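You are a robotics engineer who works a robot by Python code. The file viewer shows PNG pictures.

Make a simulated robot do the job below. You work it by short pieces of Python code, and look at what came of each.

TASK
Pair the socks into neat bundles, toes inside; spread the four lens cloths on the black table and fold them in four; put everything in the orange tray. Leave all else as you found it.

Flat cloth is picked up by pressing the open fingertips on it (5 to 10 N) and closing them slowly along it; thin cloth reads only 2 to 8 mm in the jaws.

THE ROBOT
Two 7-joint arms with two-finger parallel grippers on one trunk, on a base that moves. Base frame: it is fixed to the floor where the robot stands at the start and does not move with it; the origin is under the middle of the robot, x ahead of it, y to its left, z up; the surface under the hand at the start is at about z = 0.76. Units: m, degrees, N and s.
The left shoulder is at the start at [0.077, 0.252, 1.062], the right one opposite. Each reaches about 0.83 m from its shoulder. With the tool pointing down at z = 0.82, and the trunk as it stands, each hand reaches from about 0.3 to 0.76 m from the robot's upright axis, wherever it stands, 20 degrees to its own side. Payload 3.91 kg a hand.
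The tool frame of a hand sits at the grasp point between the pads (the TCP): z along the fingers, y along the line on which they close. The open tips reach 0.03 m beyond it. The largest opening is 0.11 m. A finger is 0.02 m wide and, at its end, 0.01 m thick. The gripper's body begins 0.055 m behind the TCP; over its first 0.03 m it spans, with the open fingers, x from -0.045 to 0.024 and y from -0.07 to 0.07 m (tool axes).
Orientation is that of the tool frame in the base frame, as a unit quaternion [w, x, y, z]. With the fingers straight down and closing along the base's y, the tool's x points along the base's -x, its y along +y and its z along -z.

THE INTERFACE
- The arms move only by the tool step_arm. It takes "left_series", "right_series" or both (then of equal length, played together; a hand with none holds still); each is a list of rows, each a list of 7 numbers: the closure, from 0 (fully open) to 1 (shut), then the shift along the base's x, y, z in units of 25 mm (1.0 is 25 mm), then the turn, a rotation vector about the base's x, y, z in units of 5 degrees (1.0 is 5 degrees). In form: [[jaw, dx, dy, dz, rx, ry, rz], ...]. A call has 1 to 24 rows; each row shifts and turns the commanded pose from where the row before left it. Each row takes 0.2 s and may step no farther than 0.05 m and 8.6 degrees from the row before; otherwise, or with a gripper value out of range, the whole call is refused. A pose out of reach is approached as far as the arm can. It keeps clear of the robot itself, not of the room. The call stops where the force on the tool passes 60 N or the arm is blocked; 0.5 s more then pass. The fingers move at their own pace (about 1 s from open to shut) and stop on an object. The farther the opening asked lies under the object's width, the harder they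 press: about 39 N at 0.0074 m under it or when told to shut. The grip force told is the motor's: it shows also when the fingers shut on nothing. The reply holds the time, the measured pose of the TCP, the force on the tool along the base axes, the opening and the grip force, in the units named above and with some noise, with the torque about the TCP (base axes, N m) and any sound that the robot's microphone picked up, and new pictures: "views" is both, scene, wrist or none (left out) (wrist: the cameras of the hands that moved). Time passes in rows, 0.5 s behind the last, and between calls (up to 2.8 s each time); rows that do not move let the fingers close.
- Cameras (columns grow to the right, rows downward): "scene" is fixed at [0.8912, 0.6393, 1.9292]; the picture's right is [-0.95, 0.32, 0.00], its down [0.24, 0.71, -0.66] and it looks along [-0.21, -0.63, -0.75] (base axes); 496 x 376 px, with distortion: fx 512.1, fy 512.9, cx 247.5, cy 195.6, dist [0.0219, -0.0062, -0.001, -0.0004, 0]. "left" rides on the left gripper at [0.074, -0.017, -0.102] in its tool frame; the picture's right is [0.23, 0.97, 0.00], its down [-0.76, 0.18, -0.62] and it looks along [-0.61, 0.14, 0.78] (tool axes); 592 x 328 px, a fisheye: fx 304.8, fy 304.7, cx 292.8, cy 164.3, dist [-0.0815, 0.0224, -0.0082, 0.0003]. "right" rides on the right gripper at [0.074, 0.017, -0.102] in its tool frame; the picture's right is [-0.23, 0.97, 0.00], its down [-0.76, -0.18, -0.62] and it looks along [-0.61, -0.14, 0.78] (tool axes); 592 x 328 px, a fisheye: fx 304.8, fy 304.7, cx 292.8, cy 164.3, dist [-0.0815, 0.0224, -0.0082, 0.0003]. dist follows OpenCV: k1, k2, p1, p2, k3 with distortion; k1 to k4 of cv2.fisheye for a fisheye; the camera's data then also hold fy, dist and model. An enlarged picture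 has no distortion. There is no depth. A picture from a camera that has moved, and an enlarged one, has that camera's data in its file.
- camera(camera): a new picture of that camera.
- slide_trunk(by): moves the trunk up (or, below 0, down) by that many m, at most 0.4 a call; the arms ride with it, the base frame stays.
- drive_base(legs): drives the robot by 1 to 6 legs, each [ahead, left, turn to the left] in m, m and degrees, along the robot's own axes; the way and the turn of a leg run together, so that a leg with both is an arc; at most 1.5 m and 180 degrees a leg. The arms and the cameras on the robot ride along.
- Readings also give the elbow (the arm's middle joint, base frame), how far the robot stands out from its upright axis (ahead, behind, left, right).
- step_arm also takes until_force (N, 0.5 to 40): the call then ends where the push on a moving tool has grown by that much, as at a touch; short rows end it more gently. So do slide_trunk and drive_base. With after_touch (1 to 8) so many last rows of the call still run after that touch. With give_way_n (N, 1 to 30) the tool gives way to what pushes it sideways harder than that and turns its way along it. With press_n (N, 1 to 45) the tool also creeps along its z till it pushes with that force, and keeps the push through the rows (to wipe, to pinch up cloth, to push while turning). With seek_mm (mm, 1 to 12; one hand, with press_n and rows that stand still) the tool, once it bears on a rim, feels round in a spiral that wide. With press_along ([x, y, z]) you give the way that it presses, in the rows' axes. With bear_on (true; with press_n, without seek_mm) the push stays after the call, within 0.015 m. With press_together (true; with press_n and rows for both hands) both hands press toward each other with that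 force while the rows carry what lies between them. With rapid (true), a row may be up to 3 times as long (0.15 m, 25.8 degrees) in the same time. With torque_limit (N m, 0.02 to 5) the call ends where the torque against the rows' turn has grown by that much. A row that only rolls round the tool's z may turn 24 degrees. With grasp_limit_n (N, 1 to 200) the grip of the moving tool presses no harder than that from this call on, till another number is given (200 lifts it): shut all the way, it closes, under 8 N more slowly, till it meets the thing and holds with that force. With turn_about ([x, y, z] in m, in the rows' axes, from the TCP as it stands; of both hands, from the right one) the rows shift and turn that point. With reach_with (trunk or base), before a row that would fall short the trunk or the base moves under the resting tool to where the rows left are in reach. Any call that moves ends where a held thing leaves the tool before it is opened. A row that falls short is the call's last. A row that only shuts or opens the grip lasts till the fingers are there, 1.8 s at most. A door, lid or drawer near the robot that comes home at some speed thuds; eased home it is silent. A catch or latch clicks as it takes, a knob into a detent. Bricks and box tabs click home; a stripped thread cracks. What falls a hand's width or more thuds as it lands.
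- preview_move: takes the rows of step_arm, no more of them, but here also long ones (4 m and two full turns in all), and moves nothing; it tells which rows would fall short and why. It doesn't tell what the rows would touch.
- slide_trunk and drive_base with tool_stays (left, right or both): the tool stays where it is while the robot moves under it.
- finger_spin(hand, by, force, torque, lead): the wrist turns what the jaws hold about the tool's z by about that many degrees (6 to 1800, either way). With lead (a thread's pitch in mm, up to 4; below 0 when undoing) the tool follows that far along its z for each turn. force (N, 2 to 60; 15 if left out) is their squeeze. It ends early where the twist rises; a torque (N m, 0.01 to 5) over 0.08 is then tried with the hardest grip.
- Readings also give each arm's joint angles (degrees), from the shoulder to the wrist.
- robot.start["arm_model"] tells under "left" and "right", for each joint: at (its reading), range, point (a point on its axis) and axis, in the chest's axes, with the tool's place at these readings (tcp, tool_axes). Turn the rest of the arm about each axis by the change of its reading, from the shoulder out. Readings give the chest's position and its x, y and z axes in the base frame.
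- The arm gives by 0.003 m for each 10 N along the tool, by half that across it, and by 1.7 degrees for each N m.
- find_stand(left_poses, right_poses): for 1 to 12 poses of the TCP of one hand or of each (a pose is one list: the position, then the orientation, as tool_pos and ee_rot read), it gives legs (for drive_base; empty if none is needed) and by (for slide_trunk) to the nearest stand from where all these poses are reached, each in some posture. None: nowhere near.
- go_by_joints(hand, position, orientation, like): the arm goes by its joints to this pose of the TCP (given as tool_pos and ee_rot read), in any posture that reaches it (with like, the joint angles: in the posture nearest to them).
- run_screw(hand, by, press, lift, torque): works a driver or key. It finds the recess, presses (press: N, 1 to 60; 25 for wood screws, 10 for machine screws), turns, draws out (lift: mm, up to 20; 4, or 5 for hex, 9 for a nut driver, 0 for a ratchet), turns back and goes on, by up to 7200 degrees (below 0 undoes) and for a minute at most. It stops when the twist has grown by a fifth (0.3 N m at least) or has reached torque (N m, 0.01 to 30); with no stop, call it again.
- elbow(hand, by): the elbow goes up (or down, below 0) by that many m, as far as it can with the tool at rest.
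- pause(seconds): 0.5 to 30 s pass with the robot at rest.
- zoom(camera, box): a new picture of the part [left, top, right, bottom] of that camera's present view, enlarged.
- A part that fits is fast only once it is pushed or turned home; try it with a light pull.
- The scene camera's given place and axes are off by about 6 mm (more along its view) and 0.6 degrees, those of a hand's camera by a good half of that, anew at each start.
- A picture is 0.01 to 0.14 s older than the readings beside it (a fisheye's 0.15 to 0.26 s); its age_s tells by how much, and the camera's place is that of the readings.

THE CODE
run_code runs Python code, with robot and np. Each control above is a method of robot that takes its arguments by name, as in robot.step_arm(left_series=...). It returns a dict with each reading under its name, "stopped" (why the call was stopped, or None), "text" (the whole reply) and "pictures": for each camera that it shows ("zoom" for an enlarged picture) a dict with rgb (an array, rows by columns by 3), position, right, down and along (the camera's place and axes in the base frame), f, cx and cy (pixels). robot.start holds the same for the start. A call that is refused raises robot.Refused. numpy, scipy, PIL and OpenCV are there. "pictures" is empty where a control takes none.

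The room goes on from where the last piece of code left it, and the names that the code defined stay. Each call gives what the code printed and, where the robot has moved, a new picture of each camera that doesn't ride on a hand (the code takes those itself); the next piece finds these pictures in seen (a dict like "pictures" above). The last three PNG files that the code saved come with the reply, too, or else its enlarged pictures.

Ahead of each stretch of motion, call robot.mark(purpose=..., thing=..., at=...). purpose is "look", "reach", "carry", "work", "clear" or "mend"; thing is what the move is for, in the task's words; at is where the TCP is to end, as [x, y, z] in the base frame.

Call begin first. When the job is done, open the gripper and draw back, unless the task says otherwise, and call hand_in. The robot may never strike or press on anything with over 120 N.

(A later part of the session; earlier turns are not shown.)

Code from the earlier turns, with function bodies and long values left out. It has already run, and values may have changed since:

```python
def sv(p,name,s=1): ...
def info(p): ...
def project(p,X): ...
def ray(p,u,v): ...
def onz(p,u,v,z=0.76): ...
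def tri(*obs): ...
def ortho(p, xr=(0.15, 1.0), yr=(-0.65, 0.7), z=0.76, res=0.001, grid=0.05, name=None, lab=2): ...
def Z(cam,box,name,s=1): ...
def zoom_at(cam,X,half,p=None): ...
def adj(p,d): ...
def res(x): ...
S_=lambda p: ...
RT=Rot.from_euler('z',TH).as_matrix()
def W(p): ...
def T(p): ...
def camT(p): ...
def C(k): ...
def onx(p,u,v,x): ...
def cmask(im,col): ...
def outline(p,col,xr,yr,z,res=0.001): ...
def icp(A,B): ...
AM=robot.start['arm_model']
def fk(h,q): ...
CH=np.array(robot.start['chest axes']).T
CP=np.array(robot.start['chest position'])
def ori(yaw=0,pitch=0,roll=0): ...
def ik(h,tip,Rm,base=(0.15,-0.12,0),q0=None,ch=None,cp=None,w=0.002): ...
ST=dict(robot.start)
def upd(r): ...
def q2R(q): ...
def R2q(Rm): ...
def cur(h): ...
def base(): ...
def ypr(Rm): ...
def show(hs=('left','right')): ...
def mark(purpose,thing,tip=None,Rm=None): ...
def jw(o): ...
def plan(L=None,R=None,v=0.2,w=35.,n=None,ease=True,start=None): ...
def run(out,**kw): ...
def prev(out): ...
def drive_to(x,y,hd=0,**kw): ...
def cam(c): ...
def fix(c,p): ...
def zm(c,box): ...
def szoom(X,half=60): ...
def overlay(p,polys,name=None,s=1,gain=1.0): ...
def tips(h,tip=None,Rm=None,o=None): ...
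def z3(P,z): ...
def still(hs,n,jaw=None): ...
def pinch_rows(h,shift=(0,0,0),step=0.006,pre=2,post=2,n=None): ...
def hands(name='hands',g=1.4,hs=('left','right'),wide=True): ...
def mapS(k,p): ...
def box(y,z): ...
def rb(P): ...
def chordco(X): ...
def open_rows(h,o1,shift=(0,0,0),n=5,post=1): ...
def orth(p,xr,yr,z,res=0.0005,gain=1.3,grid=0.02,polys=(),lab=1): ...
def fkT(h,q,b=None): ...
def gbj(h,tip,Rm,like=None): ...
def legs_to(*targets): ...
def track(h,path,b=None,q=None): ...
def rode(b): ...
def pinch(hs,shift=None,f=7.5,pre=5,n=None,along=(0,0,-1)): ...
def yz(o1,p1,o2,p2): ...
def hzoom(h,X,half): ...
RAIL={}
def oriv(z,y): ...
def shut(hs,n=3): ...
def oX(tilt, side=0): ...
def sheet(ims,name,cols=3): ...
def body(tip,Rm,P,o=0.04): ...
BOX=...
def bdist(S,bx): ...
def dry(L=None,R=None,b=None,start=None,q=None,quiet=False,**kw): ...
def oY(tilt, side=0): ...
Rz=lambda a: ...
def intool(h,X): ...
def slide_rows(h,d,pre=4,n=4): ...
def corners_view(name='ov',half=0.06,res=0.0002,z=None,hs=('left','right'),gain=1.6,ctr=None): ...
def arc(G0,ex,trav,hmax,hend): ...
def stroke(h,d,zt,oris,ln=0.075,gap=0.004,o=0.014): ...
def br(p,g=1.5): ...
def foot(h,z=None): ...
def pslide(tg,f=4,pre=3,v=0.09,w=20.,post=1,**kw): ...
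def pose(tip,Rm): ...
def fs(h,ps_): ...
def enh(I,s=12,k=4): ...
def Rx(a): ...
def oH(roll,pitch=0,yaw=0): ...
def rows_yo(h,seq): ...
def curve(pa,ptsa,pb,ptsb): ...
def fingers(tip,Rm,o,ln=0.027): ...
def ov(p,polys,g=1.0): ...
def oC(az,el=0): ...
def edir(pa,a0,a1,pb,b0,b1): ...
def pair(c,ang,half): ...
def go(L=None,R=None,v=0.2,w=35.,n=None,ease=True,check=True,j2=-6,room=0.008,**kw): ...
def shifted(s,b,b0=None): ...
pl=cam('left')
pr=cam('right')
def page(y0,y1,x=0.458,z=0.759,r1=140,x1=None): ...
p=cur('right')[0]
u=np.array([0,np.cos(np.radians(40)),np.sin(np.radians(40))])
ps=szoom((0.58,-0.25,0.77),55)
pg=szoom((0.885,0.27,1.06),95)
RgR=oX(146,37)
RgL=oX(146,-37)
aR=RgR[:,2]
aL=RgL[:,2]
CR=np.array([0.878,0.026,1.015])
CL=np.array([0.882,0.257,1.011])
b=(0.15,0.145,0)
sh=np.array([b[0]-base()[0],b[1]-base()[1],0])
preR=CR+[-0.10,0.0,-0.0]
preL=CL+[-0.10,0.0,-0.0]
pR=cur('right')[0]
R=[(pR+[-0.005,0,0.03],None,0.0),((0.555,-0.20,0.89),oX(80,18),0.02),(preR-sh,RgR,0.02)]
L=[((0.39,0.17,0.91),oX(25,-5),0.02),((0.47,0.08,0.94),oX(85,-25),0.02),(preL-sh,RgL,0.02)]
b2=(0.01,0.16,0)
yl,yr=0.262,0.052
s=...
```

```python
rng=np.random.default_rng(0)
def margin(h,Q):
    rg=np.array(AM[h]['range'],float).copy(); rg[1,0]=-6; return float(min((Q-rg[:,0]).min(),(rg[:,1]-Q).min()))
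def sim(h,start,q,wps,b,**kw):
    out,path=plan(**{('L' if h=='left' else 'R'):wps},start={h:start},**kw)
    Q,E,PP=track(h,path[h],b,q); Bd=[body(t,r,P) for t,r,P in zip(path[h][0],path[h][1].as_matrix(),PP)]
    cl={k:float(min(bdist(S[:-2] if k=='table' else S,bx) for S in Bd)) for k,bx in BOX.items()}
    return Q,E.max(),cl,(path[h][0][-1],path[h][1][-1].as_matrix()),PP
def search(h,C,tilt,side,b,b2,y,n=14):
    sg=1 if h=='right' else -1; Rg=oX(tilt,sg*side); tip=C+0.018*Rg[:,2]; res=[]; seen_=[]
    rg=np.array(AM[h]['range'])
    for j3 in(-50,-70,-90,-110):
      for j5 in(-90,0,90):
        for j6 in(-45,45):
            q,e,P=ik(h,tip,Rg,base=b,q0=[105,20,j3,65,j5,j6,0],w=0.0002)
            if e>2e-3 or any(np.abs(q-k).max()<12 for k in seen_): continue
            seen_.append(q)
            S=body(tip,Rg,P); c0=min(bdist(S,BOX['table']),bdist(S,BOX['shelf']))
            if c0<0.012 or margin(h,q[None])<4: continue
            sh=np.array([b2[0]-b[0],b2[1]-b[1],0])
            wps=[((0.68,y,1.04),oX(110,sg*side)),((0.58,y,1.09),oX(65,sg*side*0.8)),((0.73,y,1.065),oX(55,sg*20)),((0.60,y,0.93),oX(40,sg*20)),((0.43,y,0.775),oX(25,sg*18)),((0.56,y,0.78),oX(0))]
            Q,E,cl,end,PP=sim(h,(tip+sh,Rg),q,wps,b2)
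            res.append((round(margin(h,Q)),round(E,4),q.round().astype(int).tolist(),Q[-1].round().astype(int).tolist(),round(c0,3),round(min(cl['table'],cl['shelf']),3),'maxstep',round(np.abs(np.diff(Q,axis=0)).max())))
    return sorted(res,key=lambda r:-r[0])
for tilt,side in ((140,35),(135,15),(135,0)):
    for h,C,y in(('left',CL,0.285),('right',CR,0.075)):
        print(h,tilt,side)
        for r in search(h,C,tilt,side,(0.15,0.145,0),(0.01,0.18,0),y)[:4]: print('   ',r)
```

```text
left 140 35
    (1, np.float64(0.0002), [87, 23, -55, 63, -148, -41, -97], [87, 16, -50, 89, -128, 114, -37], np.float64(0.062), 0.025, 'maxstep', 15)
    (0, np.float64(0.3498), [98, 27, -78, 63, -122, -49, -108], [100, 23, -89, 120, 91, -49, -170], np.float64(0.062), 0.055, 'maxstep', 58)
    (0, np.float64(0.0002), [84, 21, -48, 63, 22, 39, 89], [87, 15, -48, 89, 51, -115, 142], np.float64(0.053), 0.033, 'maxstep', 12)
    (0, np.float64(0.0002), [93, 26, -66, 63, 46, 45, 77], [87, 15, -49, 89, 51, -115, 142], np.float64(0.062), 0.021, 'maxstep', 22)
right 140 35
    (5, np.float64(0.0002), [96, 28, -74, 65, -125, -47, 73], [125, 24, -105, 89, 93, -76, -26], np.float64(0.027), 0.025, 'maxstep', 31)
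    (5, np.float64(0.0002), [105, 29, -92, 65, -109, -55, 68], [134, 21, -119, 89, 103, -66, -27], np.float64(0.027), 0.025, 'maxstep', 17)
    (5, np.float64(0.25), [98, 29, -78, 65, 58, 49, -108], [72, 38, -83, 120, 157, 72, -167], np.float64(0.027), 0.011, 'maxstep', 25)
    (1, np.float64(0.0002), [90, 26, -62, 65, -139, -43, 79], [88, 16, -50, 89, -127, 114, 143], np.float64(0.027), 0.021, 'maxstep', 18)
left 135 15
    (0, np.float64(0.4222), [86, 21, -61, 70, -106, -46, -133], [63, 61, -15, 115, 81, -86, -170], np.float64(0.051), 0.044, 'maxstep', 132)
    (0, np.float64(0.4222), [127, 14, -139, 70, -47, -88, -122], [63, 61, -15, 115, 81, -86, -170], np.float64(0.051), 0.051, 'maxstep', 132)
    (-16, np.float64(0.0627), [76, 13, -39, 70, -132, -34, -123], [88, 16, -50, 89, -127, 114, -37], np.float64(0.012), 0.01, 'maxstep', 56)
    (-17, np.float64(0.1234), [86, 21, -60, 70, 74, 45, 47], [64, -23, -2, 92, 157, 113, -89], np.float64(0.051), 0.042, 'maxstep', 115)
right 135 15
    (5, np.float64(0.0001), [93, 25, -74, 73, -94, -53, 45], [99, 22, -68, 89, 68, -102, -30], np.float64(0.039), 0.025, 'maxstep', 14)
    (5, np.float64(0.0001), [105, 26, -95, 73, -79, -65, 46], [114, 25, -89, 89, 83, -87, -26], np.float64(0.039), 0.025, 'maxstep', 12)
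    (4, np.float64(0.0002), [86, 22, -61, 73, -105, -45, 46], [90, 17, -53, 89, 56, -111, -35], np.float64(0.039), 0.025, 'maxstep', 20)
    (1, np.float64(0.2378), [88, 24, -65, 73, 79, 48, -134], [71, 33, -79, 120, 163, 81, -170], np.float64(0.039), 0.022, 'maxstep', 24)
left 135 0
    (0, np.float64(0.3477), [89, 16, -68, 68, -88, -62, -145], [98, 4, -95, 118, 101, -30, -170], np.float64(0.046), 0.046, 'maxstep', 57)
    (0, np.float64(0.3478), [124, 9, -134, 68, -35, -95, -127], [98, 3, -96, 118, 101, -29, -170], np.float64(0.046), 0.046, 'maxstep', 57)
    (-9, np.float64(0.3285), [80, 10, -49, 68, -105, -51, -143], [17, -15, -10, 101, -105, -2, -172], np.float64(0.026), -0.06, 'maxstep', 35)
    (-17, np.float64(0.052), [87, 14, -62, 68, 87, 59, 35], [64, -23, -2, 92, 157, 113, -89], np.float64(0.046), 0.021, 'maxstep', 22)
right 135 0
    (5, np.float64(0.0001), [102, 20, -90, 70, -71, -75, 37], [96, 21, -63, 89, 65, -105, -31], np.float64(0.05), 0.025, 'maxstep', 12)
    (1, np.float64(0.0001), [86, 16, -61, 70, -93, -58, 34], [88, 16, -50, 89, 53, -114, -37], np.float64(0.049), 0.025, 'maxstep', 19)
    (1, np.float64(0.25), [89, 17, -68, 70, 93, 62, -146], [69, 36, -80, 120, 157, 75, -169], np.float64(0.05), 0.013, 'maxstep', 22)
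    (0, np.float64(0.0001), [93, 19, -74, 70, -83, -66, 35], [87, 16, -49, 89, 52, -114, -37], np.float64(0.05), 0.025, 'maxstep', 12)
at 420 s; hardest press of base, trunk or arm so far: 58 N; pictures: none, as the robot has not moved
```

```python
q0=np.array(ST['left_joint angles']); bb=(0.01,0.18,0)
for nm,O,qs in(('oX',oX,None),('oY',oY,None)):
    qv,e,_=ik('left',(0.56,0.285,0.78),O(0),base=bb,q0=[114,25,-89,89,-83,87,-26 if nm=='oX' else 150],w=0.0002); print(nm,qv.round(),e)
    for sd in (0,10):
        wps=[((0.60,0.285,0.93),O(40,sd)),((0.68,0.285,1.04),O(90,sd)),((0.75,0.26,1.025),O(135,-15))]
        Q,E,cl,end,PP=sim('left',(np.array([0.56,0.285,0.78]),O(0)),qv,wps,bb)
        print('  ',sd,round(E,4),Q[::5].round().astype(int).tolist(),Q[-1].round())
```

```text
oX [118.  25. -95.  89. -93.  83. -26.] 3.071594266807824e-09
   0 0.1292 [[118, 25, -95, 89, -93, 83, -26], [129, 31, -94, 109, -112, 82, -10], [135, 33, -97, 118, -143, 82, 2], [163, 5, -147, 111, -163, 78, 56], [148, -6, -147, 88, -163, 93, 56]] [ 145.   -9. -147.   81. -163.   94.   56.]
   10 0.1286 [[118, 25, -95, 89, -93, 83, -26], [131, 26, -97, 106, -111, 87, -7], [138, 25, -102, 113, -138, 91, 6], [156, 10, -137, 109, -160, 86, 44], [150, -5, -147, 91, -163, 93, 55]] [ 145.   -8. -147.   81. -163.   94.   56.]
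oY [118.  25. -95.  89. -93.  83. 154.] 3.07575109676372e-09
   0 0.1906 [[118, 25, -95, 89, -93, 83, 154], [129, 31, -94, 109, -112, 82, 170], [121, 33, -82, 118, -149, 89, 172], [127, 34, -90, 111, -164, 74, 172], [135, 31, -103, 97, -164, 50, 172]] [ 136.   29. -105.   93. -164.   44.  172.]
   10 0.1906 [[118, 25, -95, 89, -93, 83, 154], [121, 27, -85, 106, -117, 96, 169], [119, 26, -80, 113, -151, 102, 171], [126, 27, -89, 108, -164, 88, 172], [135, 30, -102, 100, -164, 58, 172]] [ 136.   29. -105.   93. -164.   44.  172.]
at 420 s; hardest press of base, trunk or arm so far: 58 N; pictures: none, as the robot has not moved
```

```python
RgR=oX(135,15); RgL=oY(135,-15); aR=RgR[:,2]; aL=RgL[:,2]
b=(0.15,0.145,0); sh=np.array([b[0]-base()[0],b[1]-base()[1],0])
preR=CR+[-0.09,-0.005,-0.012]; preL=CL+[-0.09,0.005,-0.012]
def jline(h,q0,q1,b=None):
    b=b or base(); Rb=Rz(b[2]); ob=np.array([b[0],b[1],0]); out=[]; tips_=[]
    for t in np.linspace(0,1,25):
        p,Rq,pts,_=fk(h,q0+(q1-q0)*t); Rm=Rb@CH@Rq; tip=Rb@(CH@p+CP)+ob+0.03*Rm[:,2]; P=(pts@CH.T+CP)@Rb.T+ob
        out.append(body(tip,Rm,P)); tips_.append(tip)
    print(h,{k:round(float(min(bdist(S,bx) for S in out)),3) for k,bx in BOX.items()},np.array(tips_)[::4].round(2).tolist()); return out
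qR,e,_=ik('right',preR,RgR,base=b,q0=[105,26,-95,90,-79,-65,46],w=0.0002); print(qR.round(),e)
qL,e,_=ik('left',preL,RgL,base=b,q0=[105,26,-95,90,-79,-65,46],w=0.0002); print(qL.round(),e)
pR=cur('right')[0]; R1=[(pR+[-0.004,0,0.025],None,None),((0.565,-0.20,0.86),oX(45),0.02)]
s=dry(R=R1); jline('right',s['q']['right'],qR); jline('left',np.array(ST['left_joint angles']),qL)
s=dict(start={'left':(preL,RgL),'right':(preR,RgR)},q={'left':qL,'right':qR})
s=dry([(CL-0.04*aL,None),(CL+0.02*aL,None)],[(CR-0.04*aR,None),(CR+0.02*aR,None)],b=b,**s)
b2=(0.01,0.175,0); s=shifted(s,b2,b)
yl,yr=0.28,0.065
s=dry([((0.68,yl,1.04),oY(110,-15)),((0.58,yl,1.09),oY(65,-15))],[((0.68,yr,1.04),oX(110,15)),((0.58,yr,1.09),oX(65,15))],b=b2,**s)
s=dry([((0.75,yl,1.065),oY(55,-15)),((0.60,yl,0.93),oY(42,-15)),((0.43,yl,0.775),oY(30,-15)),((0.56,yl-0.02,0.80),oY(0))],[((0.75,yr,1.065),oX(55,15)),((0.60,yr,0.93),oX(42,15)),((0.43,yr,0.77),oX(30,15)),((0.56,yr+0.02,0.80),oX(0))],b=b2,**s); print(s['q'])
```

```text
[ 99.  38. -95.  98. -80. -71.  31.] 4.141051835136061e-09
[ 99.  36. -96.  96. -80. -72.  32.] 2.6487235708019767e-09
right n 5 err 0.0001 min [87, 7, -49, 64, 18, -88, -51] max [90, 16, -48, 93, 24, -78, -43] elb [ 0.23 -0.42  0.89] {}
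   hand-hand 0.231
right {'shelf': 0.147, 'wall': 0.404, 'table': 0.034, 'rail': 0.406} [[0.57, -0.2, 0.86], [0.59, -0.24, 0.89], [0.6, -0.27, 0.92], [0.6, -0.27, 0.96], [0.58, -0.26, 0.99], [0.55, -0.24, 1.01], [0.51, -0.21, 1.0]]
left {'shelf': 0.205, 'wall': 0.462, 'table': 0.029, 'rail': 0.405} [[0.36, 0.19, 0.9], [0.4, 0.09, 0.89], [0.44, 0.01, 0.9], [0.47, -0.05, 0.93], [0.5, -0.06, 0.97], [0.52, -0.03, 1.0], [0.51, 0.03, 1.0]]
left n 6 err 0.0002 min [99, 24, -96, 70, -82, -72, 32] max [105, 36, -94, 96, -80, -64, 46] elb [0.53 0.51 0.96] {'table': 0.011}
right n 6 err 0.0002 min [99, 26, -95, 72, -82, -71, 31] max [105, 38, -94, 98, -80, -64, 46] elb [ 0.52 -0.23  0.97] {'shelf': 0.039}
   hand-hand 0.186
left n 12 err 0.0002 min [104, 24, -94, 70, -80, -77, -11] max [132, 44, -77, 130, 46, -58, 46] elb [0.34 0.64 1.11] {}
right n 12 err 0.0002 min [104, 26, -94, 72, -80, -76, -11] max [133, 45, -78, 130, 46, -57, 46] elb [ 0.34 -0.29  1.12] {}
   hand-hand 0.18
left n 23 err 0.0001 min [104, 22, -95, 85, 35, -88, -36] max [132, 46, -77, 141, 85, -60, 6] elb [0.4  0.53 1.03] {}
right n 23 err 0.0001 min [104, 23, -97, 86, 34, -88, -36] max [133, 47, -78, 141, 86, -60, 6] elb [ 0.4  -0.18  1.04] {'shelf': 0.013}
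   hand-hand 0.055
{'left': array([116.7378,  22.4407, -89.4823,  87.6618,  84.9877, -88.2114, -24.7226]), 'right': array([117.3592,  23.2091, -90.3571,  88.1771,  85.5935, -87.5873, -24.9279])}
at 420 s; hardest press of base, trunk or arm so far: 58 N; pictures: none, as the robot has not moved
```

```python
mark('reach','green lens cloth',preR,RgR)
go(R=R1,v=0.2,w=50)
preL=CL+[-0.09,0.02,-0.012]
gbj('left',preL-sh,RgL,like=qL); gbj('right',preR-sh,RgR,like=qR); show()
pl0=cam('left'); pr0=cam('right')
drive_to(*b); show()
pl=cam('left'); pr=cam('right')
sheet([br(pl,1.2),br(pr,1.3),br(hzoom('left',CL,70),1.2),br(hzoom('right',CR,70),1.3)],'a',2)
```

```text
Traceback (most recent call last):
  File "code183", line 4, in <module>
    gbj('left',preL-sh,RgL,like=qL); gbj('right',preR-sh,RgR,like=qR); show()
    ~~~^^^^^^^^^^^^^^^^^^^^^^^^^^^^
  File "code34", line 7, in gbj
    return upd(robot.go_by_joints(hand=h,position=[float(a) for a in tcp],orientation=[float(a) for a in R2q(RT@Rm)],**kw))
               ~~~~~~~~~~~~~~~~~~^^^^^^^^^^^^^^^^^^^^^^^^^^^^^^^^^^^^^^^^^^^^^^^^^^^^^^^^^^^^^^^^^^^^^^^^^^^^^^^^^^^^^^^^^
Refused: it found no way there; nothing moved
at 422 s; hardest press of base, trunk or arm so far: 58 N; pictures: scene
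```

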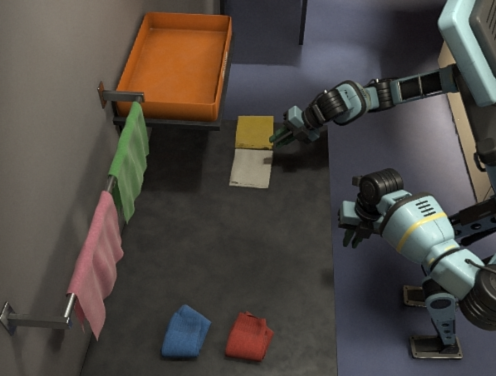

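```python
def trygbj(h,tip,Rm,like):
    try: gbj(h,tip,Rm,like=like); return True
    except robot.Refused as e: print(h,'refused',e); return False
okR=trygbj('right',preR-sh,RgR,qR)
okL=trygbj('left',preL-sh,RgL,qL) if okR else False
show()
```

```text
right refused it found no way there; nothing moved
t 421.6 stopped None base [-0.128 -0.091  0.064]
  left tip [0.3608 0.1906 0.8996] ypr [90.2  0.2 -9.9] F [0.5 0.2 0.9] open 0.0119 grip 0.0 q [134, 60, -94, 119, -90, 88, -31] elb [0.14 0.44 1.1 ]
  right tip [ 0.5647 -0.2004  0.8594] ypr [ 90.    0.1 -44.9] F [-0.4 -0.3  0.1] open 0.02 grip 0.1 q [87, 16, -47, 94, 18, -88, -44] elb [ 0.23 -0.42  0.89]
  > right joints allow a turn about the tool's z of: [150.0, -190.0]
  > hardest press of base, trunk or arm so far: 58 N
  > stops so far: 1
at 422 s; hardest press of base, trunk or arm so far: 58 N; pictures: scene
```

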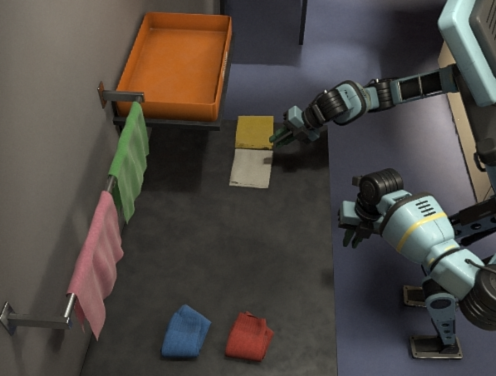

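```python
print(fs('right',[(preR-sh,RgR)])); print(fs('left',[(preL-sh,RgL)]))
print(R2q(RT@RgR), np.abs(q2R(R2q(RT@RgR))-RT@RgR).max(), np.abs(q2R(R2q(RT@RgL))-RT@RgL).max())
Rr=[((0.54,-0.23,0.93),oX(90,0)),(preR-sh,RgR)]
print(prev(plan(R=Rr,w=55)[0])); s=dry(R=Rr,w=55); print(s['q'])
print(preR-sh,preL-sh)
```

```text
legs: [] | by: 0.0
legs: [] | by: 0.0
[np.float64(-0.5435831580633247), np.float64(0.30873544495748256), np.float64(-0.2513485111966961), np.float64(0.7389341656846111)] 1.1102230246251565e-16 2.220446049250313e-16
every row is in reach
right n 13 err 0.0001 min [66, 16, -54, 93, -102, -88, -44] max [87, 31, -47, 112, 18, -40, 32] elb [ 0.14 -0.49  0.84] {}
   hand-hand 0.233
{'left': array([133.9752,  60.238 , -94.255 , 118.6389, -90.591 ,  87.4391, -31.5513]), 'right': array([  69.5144,   30.7861,  -53.8612,   97.8058, -102.2006,  -44.2056,   31.8629])}
[ 0.5103 -0.2154  1.003 ] [0.5143 0.0406 0.999 ]
at 422 s; hardest press of base, trunk or arm so far: 58 N; pictures: scene
```

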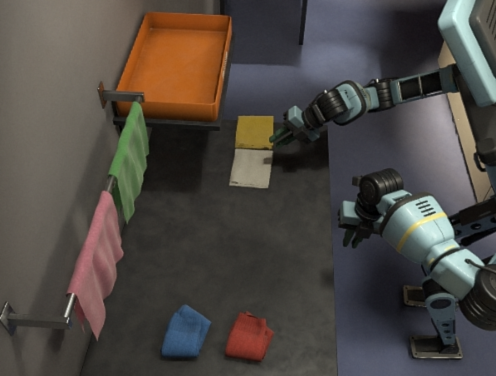

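```python
okR=okL=False
for dz,dx in((0.06,-0.04),(0.11,-0.06)):
    if not okR:
        tR=CR+[-0.10+dx,0.005,dz]; q,e,_=ik('right',tR,RgR,base=b,q0=qR,w=0.0002); print(q.round()); okR=trygbj('right',tR-sh,RgR,q)
    if not okL:
        tL=CL+[-0.10+dx,0.03,dz]; q,e,_=ik('left',tL,RgL,base=b,q0=qL,w=0.0002); print(q.round()); okL=trygbj('left',tL-sh,RgL,q)
show()
```

```text
[103.  43. -92. 115. -71. -70.  18.]
right refused it found no way there; nothing moved
[102.  47. -91. 115. -73. -68.  22.]
left refused it found no way there; nothing moved
[104.  45. -86. 123. -64. -67.  10.]
[104.  49. -87. 123. -66. -65.  15.]
left refused it found no way there; nothing moved
t 424.1 stopped None base [-0.128 -0.091  0.064]
  left tip [0.3608 0.1906 0.8995] ypr [90.2  0.2 -9.9] F [0.6 0.1 0.9] open 0.0119 grip 0.1 q [134, 60, -94, 119, -90, 88, -31] elb [0.14 0.44 1.1 ]
  right tip [ 0.4401 -0.2054  1.1247] ypr [ 100.9  -10.4 -133.6] F [-0.7 -0.4  1.1] open 0.02 grip 0.0 q [124, 43, -108, 123, -58, -80, 17] elb [ 0.21 -0.55  1.06]
  > hardest press of base, trunk or arm so far: 58 N
  > stops so far: 1
at 424 s; hardest press of base, trunk or arm so far: 58 N; pictures: scene
```

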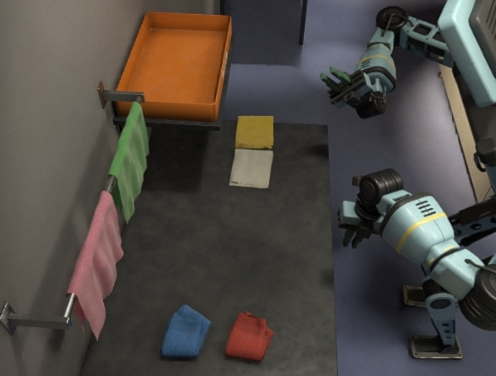

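```python
def jwps(h,q0,q1,n=8,o=None,b=None):
    b=b or base(); Rb=Rz(b[2]); ob=np.array([b[0],b[1],0]); wp=[]
    def P(q):
        p,Rq,_,_=fk(h,q); Rm=Rb@CH@Rq; return Rb@(CH@p+CP)+ob+0.03*Rm[:,2],Rm
    off=cur(h)[0]-P(q0)[0]
    for t in np.linspace(0,1,n+1)[1:]:
        tip,Rm=P(q0+(q1-q0)*t); wp.append((tip+off*(1-t),Rm,o))
    return wp
tL=CL+[-0.13,0.04,0.02]; qL,e,_=ik('left',tL,RgL,base=b,q0=qL,w=0.0002); print(qL.round())
q0=np.array(ST['left_joint angles'])
L=jwps('left',q0,qL,n=10,o=0.02)
out,path=plan(L,v=0.25,w=45); Q,E,PP=track('left',path['left']); print(Q[::2].round().astype(int),E.max()); print(prev(out)); s=dry(L,v=0.25,w=45)
```

```text
[ 98.  46. -92. 110. -79. -70.  27.]
[[134  60 -94 119 -91  87 -32]
 [131  59 -93 118 -90  79 -28]
 [125  58 -90 117 -89  64 -22]
 [120  56 -88 116 -89  49 -16]
 [114  55 -85 115 -88  35 -10]
 [109  53 -83 114 -88  21  -4]
 [104  52 -81 113 -89   7   2]
 [100  51 -80 113 -85  -8   5]
 [ 94  49 -77 112 -85 -21  10]
 [ 88  47 -73 111 -86 -34  16]
 [ 82  45 -70 110 -87 -48  22]
 [ 79  44 -68 110 -87 -55  25]] 0.0006924707399868388
every row is in reach
left n 22 err 0.0007 min [79, 44, -94, 110, -91, -55, -32] max [134, 60, -68, 119, -85, 87, 25] elb [0.15 0.37 0.89] {}
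   hand-hand 0.164
at 424 s; hardest press of base, trunk or arm so far: 58 N; pictures: scene
```

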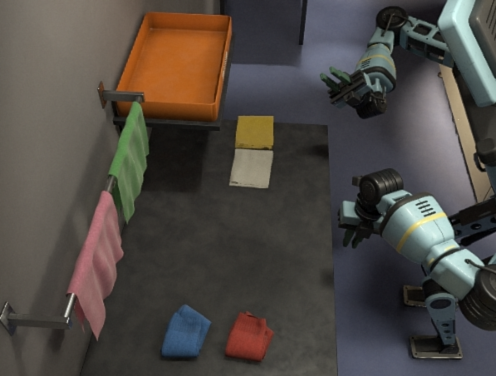

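```python
mark('reach','green lens cloth',tL,RgL)
go(L,v=0.25,w=45); show()
s=dict(start={h:cur(h) for h in('left','right')},q={h:np.array(ST[h+'_joint angles']) for h in('left','right')})
s=shifted(s,b); print(s['start']['left'][0],s['start']['right'][0])
s=dry([(CL+[-0.08,0.02,-0.02],RgL),(CL-0.04*aL,None),(CL+0.02*aL,None)],[(CR+[-0.11,0.01,0.0],RgR),(CR-0.04*aR,None),(CR+0.02*aR,None)],b=b,**s)
```

```text
t 429.4 stopped None base [-0.128 -0.091  0.064]
  left tip [0.4735 0.0605 1.0319] ypr [-100.5  -10.5  133.7] F [4.2 0.5 6.8] open 0.02 grip 0.1 q [55, 27, -34, 110, -107, -28, 29] elb [0.09 0.3  0.79]
  right tip [ 0.4401 -0.2054  1.1247] ypr [ 100.7  -10.5 -133.7] F [-0.6 -0.1  0.3] open 0.02 grip 0.0 q [123, 43, -108, 123, -58, -80, 17] elb [ 0.21 -0.55  1.06]
  > left joints allow a turn about the tool's z of: [240.0, -140.0]
  > hardest press of base, trunk or arm so far: 58 N
  > stops so far: 1
[0.7513 0.2968 1.0319] [0.7178 0.031  1.1247]
left n 9 err 0.0 min [55, 16, -48, 70, -121, -41, 29] max [80, 27, -34, 110, -108, -28, 52] elb [0.48 0.47 0.86] {'table': -0.033}
right n 9 err 0.0 min [111, 24, -113, 72, -71, -83, 17] max [123, 43, -108, 123, -58, -73, 48] elb [ 0.54 -0.22  1.01] {'shelf': 0.023}
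   hand-hand 0.186
at 429 s; hardest press of base, trunk or arm so far: 58 N; pictures: scene
```

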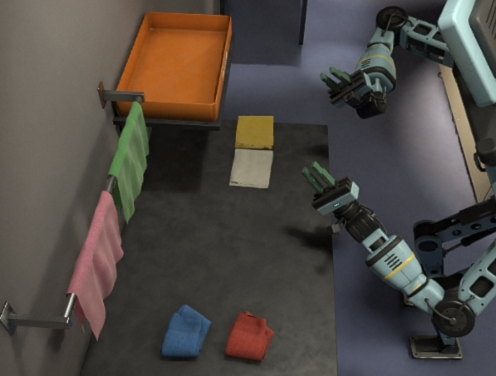

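```python
upd(robot.elbow(hand='left',by=0.21)); show(['left'])
s=dict(start={h:cur(h) for h in('left','right')},q={h:np.array(ST[h+'_joint angles']) for h in('left','right')})
s=shifted(s,b)
s=dry([(CL+[-0.08,0.02,-0.02],RgL),(CL-0.04*aL,None),(CL+0.02*aL,None)],[(CR+[-0.11,0.01,0.0],RgR),(CR-0.04*aR,None),(CR+0.02*aR,None)],b=b,**s)
```

```text
t 431.8 stopped None base [-0.128 -0.091  0.064]
  left tip [0.4736 0.0603 1.0315] ypr [-100.7  -10.2  133.9] F [4.1 0.5 6.5] open 0.02 grip 0.1 q [112, 44, -110, 110, -72, -80, 29] elb [0.2  0.37 1.  ]
  > hardest press of base, trunk or arm so far: 58 N
  > stops so far: 1
left n 9 err 0.0001 min [108, 23, -110, 70, -74, -80, 30] max [112, 44, -107, 110, -71, -71, 48] elb [0.54 0.5  1.  ] {'table': 0.012}
right n 9 err 0.0 min [111, 24, -113, 72, -71, -83, 17] max [123, 43, -108, 123, -59, -73, 48] elb [ 0.54 -0.22  1.01] {'shelf': 0.023}
   hand-hand 0.186
at 432 s; hardest press of base, trunk or arm so far: 58 N; pictures: scene
```

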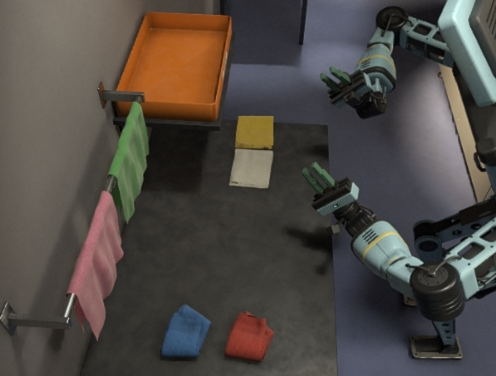

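```python
drive_to(*b); show()
pl0=hzoom('left',CL,70); pr0=hzoom('right',CR,70)
sheet([br(cam('left'),1.2),br(cam('right'),1.3),ov(pl0,[(CL,(255,0,0))],1.2),ov(pr0,[(CR,(255,0,0))],1.3)],'a',2)
```

```text
t 434.4 stopped None base [ 0.159  0.147 -0.236]
  left tip [0.7566 0.2973 1.0309] ypr [-101.   -10.1  133.9] F [4.4 0.7 6.4] open 0.02 grip 0.0 q [112, 44, -109, 110, -72, -80, 29] elb [0.49 0.61 1.  ]
  right tip [0.7221 0.0319 1.1245] ypr [ 100.4  -10.6 -134.1] F [-0.1  0.3  0.4] open 0.02 grip 0.1 q [123, 43, -108, 123, -59, -80, 17] elb [ 0.49 -0.31  1.06]
  > hardest press of base, trunk or arm so far: 58 N
  > stops so far: 1
at 434 s; hardest press of base, trunk or arm so far: 58 N; pictures: scene, a.png
```

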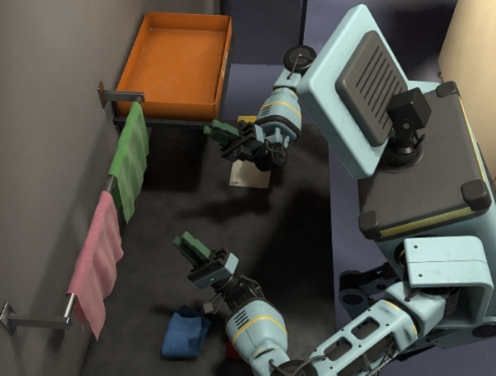

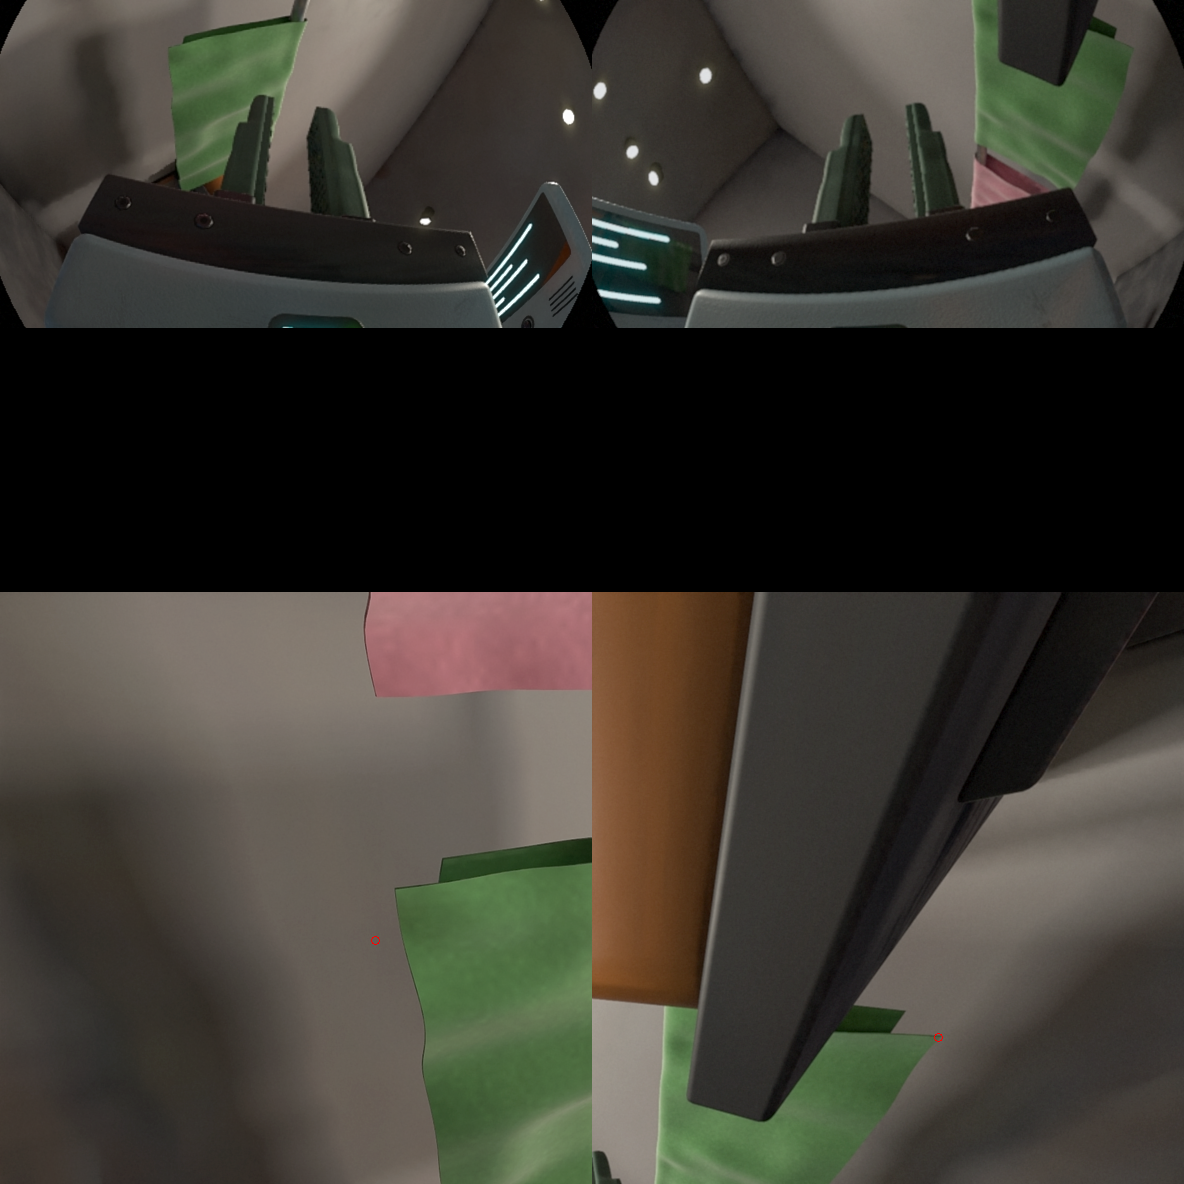

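```python
sa=szoom(CL+[0,0,0.02],25); sb=szoom(CR+[0,0,0.02],25); plr=hzoom('left',CR,40)
sheet([ov(sa,[(CL,(255,0,0))],1.3),ov(sb,[(CR,(255,0,0))],1.3),ov(plr,[(CR,(255,0,0))],1.3)],'a',3)
```

```text
at 434 s; hardest press of base, trunk or arm so far: 58 N; pictures: a.png
```

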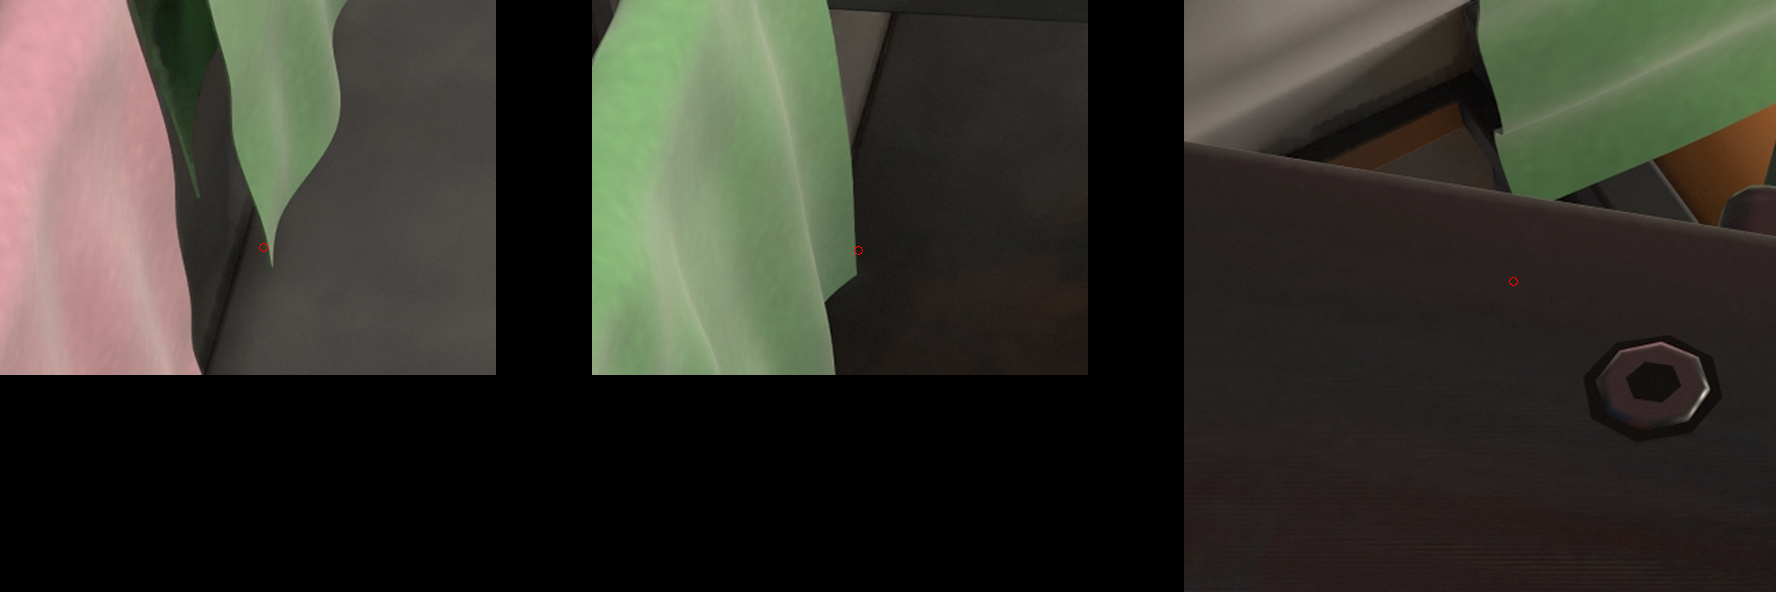

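```python
cl=tri((pl0,395,296),(sa,273,267)); clb=tri((pl0,442,266),(sa,199,198)); cr=tri((pr0,346,445),(sb,265,275))
print('L',cl,'back',clb,'R',cr)
print('L edge',curve(sa,[(283,205),(318,155),(338,115)],pl0,[(395,296),(400,335),(412,385),(423,430),(424,475)]).round(3))
print(onx(pr0,313,420,0.90),onx(pr0,313,420,0.895))
CL=cl[0]; CR=cr[0]
gL=CL+[-0.035,-0.010,0.002]; gR=CR+[-0.035,0.010,0.002]
L=[((0.77,0.29,1.025),RgL),((0.80,0.272,1.02),RgL),(gL,RgL)]; R=[((0.725,0.04,1.06),RgR),((0.78,0.04,1.025),RgR),(gR,RgR)]
s=dry(L,R,v=0.15); print(s['q'])
```

```text
L (array([0.8774, 0.2709, 1.0185]), [0.003, 0.003]) back (array([0.8911, 0.268 , 1.0387]), [0.0028, 0.0028]) R (array([0.8791, 0.0288, 1.0128]), [0.0031, 0.0031])
(283, 205) [0.878  0.2497 1.0176] 0.0
(318, 155) [0.8735 0.2344 1.0172] 0.0001
(338, 115) [0.8721 0.221  1.0156] 0.0001
L edge [[0.878 0.25  1.018]
 [0.874 0.234 1.017]
 [0.872 0.221 1.016]]
[0.9    0.0253 1.0318] [0.895  0.0232 1.0319]
left n 9 err 0.0002 min [111, 32, -110, 89, -73, -80, 29] max [111, 44, -107, 111, -71, -76, 38] elb [0.53 0.55 1.  ] {}
right n 9 err 0.0 min [113, 29, -112, 87, -69, -84, 17] max [123, 43, -108, 123, -59, -78, 39] elb [ 0.53 -0.24  1.  ] {'shelf': 0.022}
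   hand-hand 0.187
{'left': array([ 111.0662,   31.6055, -107.3433,   88.5385,  -70.7888,  -75.7236,   38.0163]), 'right': array([ 112.8799,   28.9369, -111.1431,   86.5695,  -68.8264,  -78.1303,   39.3682])}
at 434 s; hardest press of base, trunk or arm so far: 58 N; pictures: none, as the robot has not moved
```

```python
mark('reach','green lens cloth',gL,RgL)
go(L,R,v=0.15); show()
pl1=hzoom('left',CL,70); pr1=hzoom('right',CR,70)
tL=CL+[0.006,-0.011,0.019]; tR=CR+[0.006,0.011,0.019]
sheet([ov(pl1,[(CL,(255,0,0))],1.2),ov(pr1,[(CR,(255,0,0))],1.3)],'a',2)
```

```text
t 437.3 stopped None base [ 0.155  0.145 -0.136]
  left tip [0.8417 0.26   1.0213] ypr [-100.9  -10.7  133.9] F [3.9 0.3 6.6] open 0.02 grip 0.0 q [111, 32, -106, 88, -71, -74, 38] elb [0.52 0.55 0.99]
  right tip [0.843  0.0374 1.0154] ypr [ 100.6  -10.5 -134. ] F [-0.4 -0.2  0.6] open 0.02 grip 0.0 q [113, 29, -111, 86, -68, -78, 39] elb [ 0.53 -0.24  1.  ]
  > left joints allow a turn about the tool's z of: [220.0, -130.0]
  > right joints allow a turn about the tool's z of: [130.0, -220.0]
  > hardest press of base, trunk or arm so far: 58 N
  > stops so far: 1
at 437 s; hardest press of base, trunk or arm so far: 58 N; pictures: scene, a.png
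```

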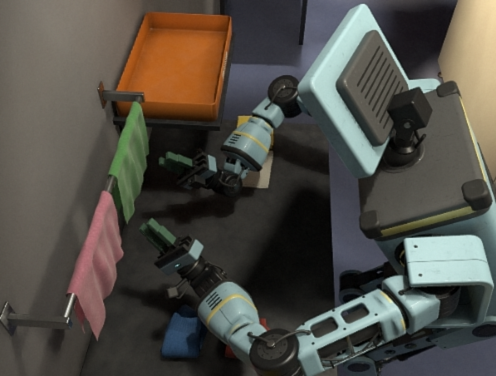

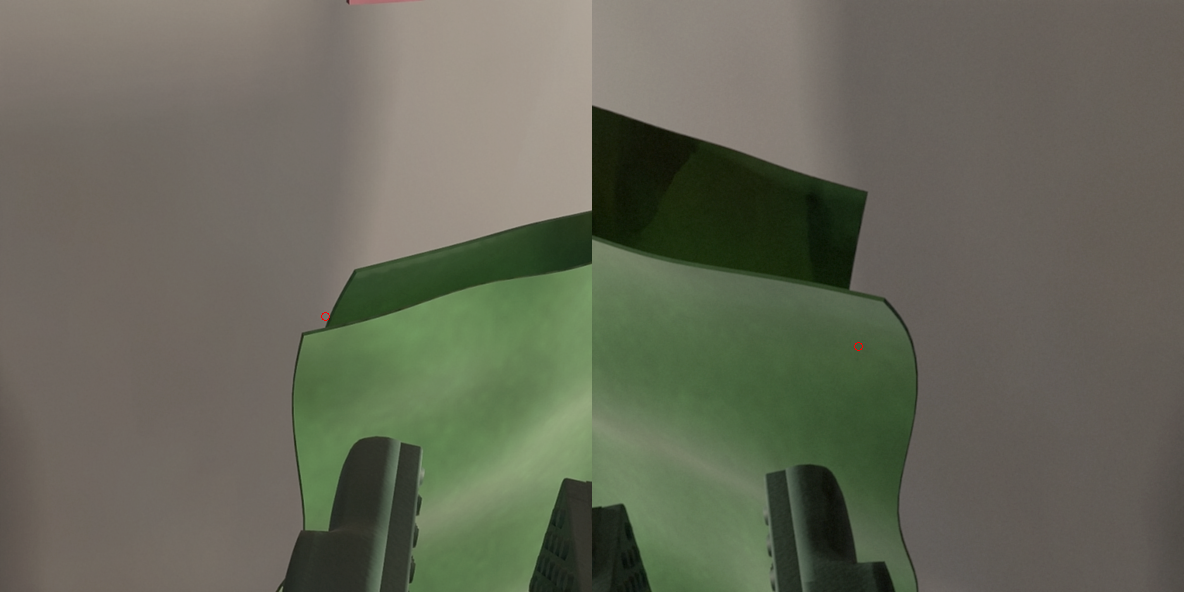

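```python
print('L',tri((pl1,302,334),(pl0,395,296)),tri((pl1,302,334),(sa,273,267)),'back',tri((pl1,355,270),(pl0,442,266)))
print('R',tri((pr1,292,299),(pr0,346,445)),tri((pr1,292,299),(sb,265,275)),'back',tri((pr1,275,192),(pr0,313,420)))
print(curve(pr0,[(335,458),(320,480),(308,505)],pr1,[(292,299),(312,320),(324,355),(325,395),(316,450),(307,500)]).round(4))
print(curve(pl0,[(398,320),(404,350),(412,385)],pl1,[(302,334),(295,370),(293,410),(297,460),(302,520)]).round(4))
sa=szoom(CL+[-0.015,0,0.0],25); sb=szoom(CR+[-0.015,0,0.0],25)
sheet([ov(sa,fingers(*cur('left'),0.02),1.5),ov(sb,fingers(*cur('right'),0.02),1.5)],'a',2)
```

```text
L (array([0.8787, 0.2708, 1.0162]), [0.0027, 0.0027]) (array([0.8777, 0.267 , 1.0158]), [0.0013, 0.0013]) back (array([0.8925, 0.2674, 1.0369]), [0.0027, 0.0027])
R (array([0.8891, 0.0294, 1.0148]), [0.0015, 0.0015]) (array([0.8805, 0.0222, 1.0062]), [0.0029, 0.0029]) back (array([0.9091, 0.027 , 1.0323]), [0.002, 0.002])
(335, 458) [0.8946 0.0402 1.0141] 0.0
(320, 480) [0.8934 0.052  1.0135] 0.0
(308, 505) [0.8855 0.0626 1.0115] 0.0
[[0.8946 0.0402 1.0141]
 [0.8934 0.052  1.0135]
 [0.8855 0.0626 1.0115]]
(398, 320) [0.8827 0.2635 1.0187] 0.0
(404, 350) [0.8851 0.252  1.02  ] 0.0
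(412, 385) [0.8836 0.2407 1.0202] 0.0
[[0.8827 0.2635 1.0187]
 [0.8851 0.252  1.02  ]
 [0.8836 0.2407 1.0202]]
at 437 s; hardest press of base, trunk or arm so far: 58 N; pictures: a.png
```

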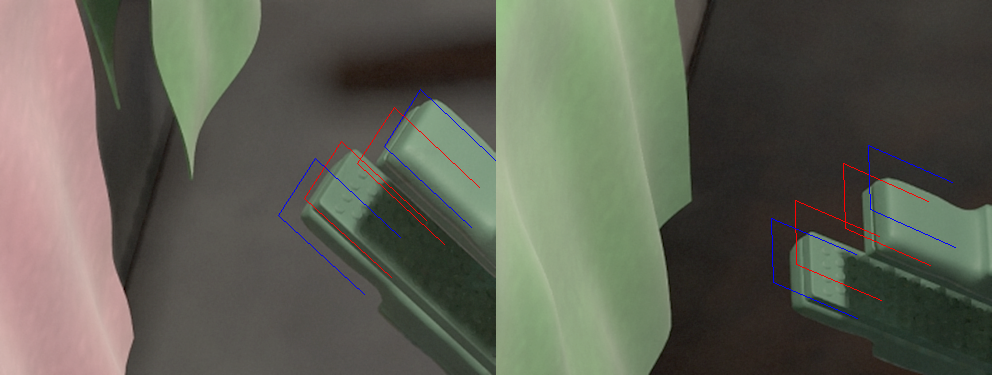

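```python
eL=np.array([0.883,0.2545,1.018]); eR=np.array([0.890,0.044,1.013])
L=[(eL+[-0.012,0.001,0.0],RgL),(eL+[0,0.001,0.003],RgL),(eL+[0.006,-0.001,0.017],RgL)]; R=[(eR+[-0.012,-0.001,0.0],RgR),(eR+[0,-0.001,0.003],RgR),(eR+[0.006,0.001,0.017],RgR)]
mark('reach','green lens cloth',L[-1][0],RgL)
go(L,R,v=0.06); show()
sheet([br(hzoom('left',cur('left')[0],70),1.3),br(hzoom('right',cur('right')[0],70),1.4),br(szoom(eL,25),1.5),br(szoom(eR,25),1.5)],'a',2)
```

```text
t 439.4 stopped None base [ 0.155  0.145 -0.136]
  left tip [0.8891 0.2538 1.0345] ypr [-100.4  -10.5  134. ] F [4.2 0.2 6.4] open 0.02 grip 0.1 q [112, 26, -105, 76, -70, -70, 44] elb [0.54 0.52 1.  ]
  right tip [0.8961 0.0451 1.0294] ypr [ 101.   -10.4 -134.1] F [-0.5  0.4  0.5] open 0.02 grip 0.0 q [114, 23, -110, 72, -68, -73, 48] elb [ 0.54 -0.21  1.01]
  > left joints allow a turn about the tool's z of: [230.0, -130.0]
  > right joints allow a turn about the tool's z of: [120.0, -230.0]
  > hardest press of base, trunk or arm so far: 58 N
  > stops so far: 1
at 440 s; hardest press of base, trunk or arm so far: 58 N; pictures: scene, a.png
```

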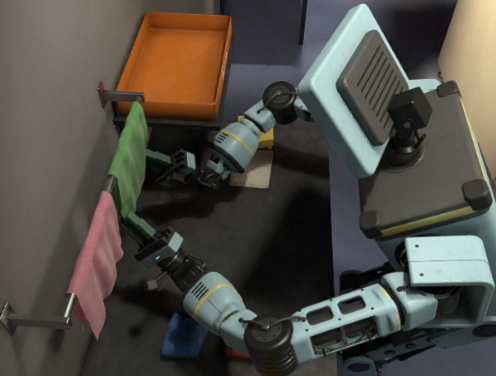

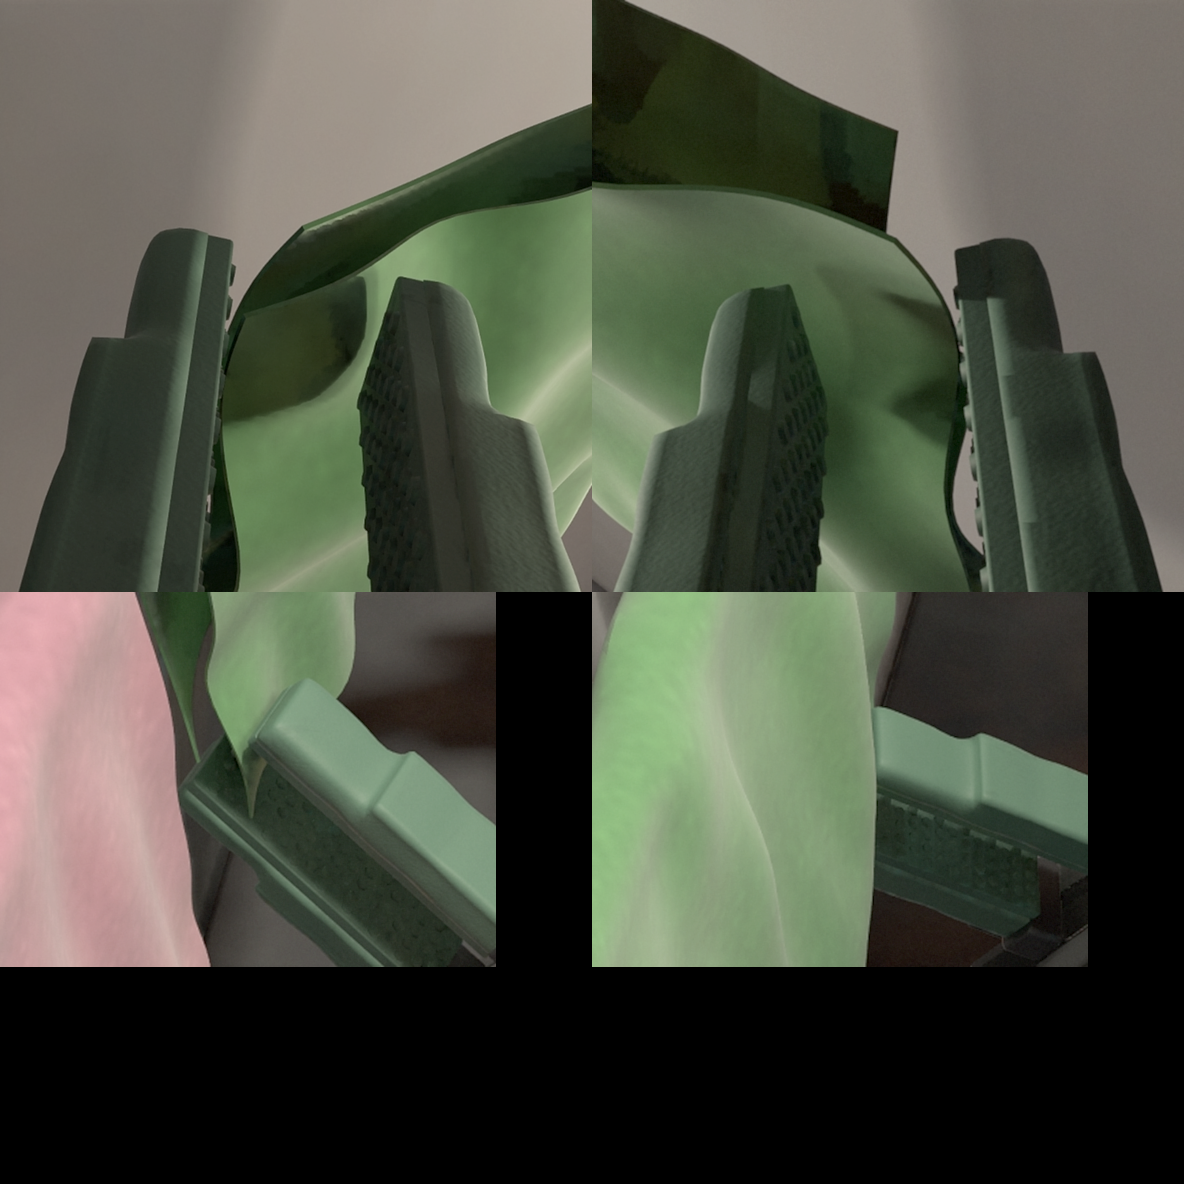

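```python
rows={h:np.array([[jw(0.012),*(W(0.003*a)/0.025),0,0,0],[1,0,0,0,0,0,0],[1,0,0,0,0,0,0]],float) for h,a in(('left',aL),('right',aR))}
run(rows); show()
sheet([br(hzoom('left',cur('left')[0],70),1.3),br(hzoom('right',cur('right')[0],70),1.4),br(szoom(eL,25),1.5)],'a',3)
```

```text
t 440.7 stopped None base [ 0.155  0.145 -0.136]
  left tip [0.8907 0.2529 1.037 ] ypr [-100.4  -10.6  133.9] F [4.2 0.4 6.6] open 0.0019 grip 38.7 q [112, 26, -105, 75, -70, -70, 44] elb [0.54 0.52 1.  ]
  right tip [0.8981 0.0455 1.0322] ypr [ 101.   -10.4 -134.1] F [-0.7  0.1  0.7] open 0.0019 grip 39.1 q [114, 22, -110, 71, -68, -72, 48] elb [ 0.55 -0.21  1.01]
  > left joints allow a turn about the tool's z of: [230.0, -130.0]
  > right joints allow a turn about the tool's z of: [120.0, -230.0]
  > hardest press of base, trunk or arm so far: 58 N
  > stops so far: 1
at 441 s; hardest press of base, trunk or arm so far: 58 N; pictures: scene, a.png
```

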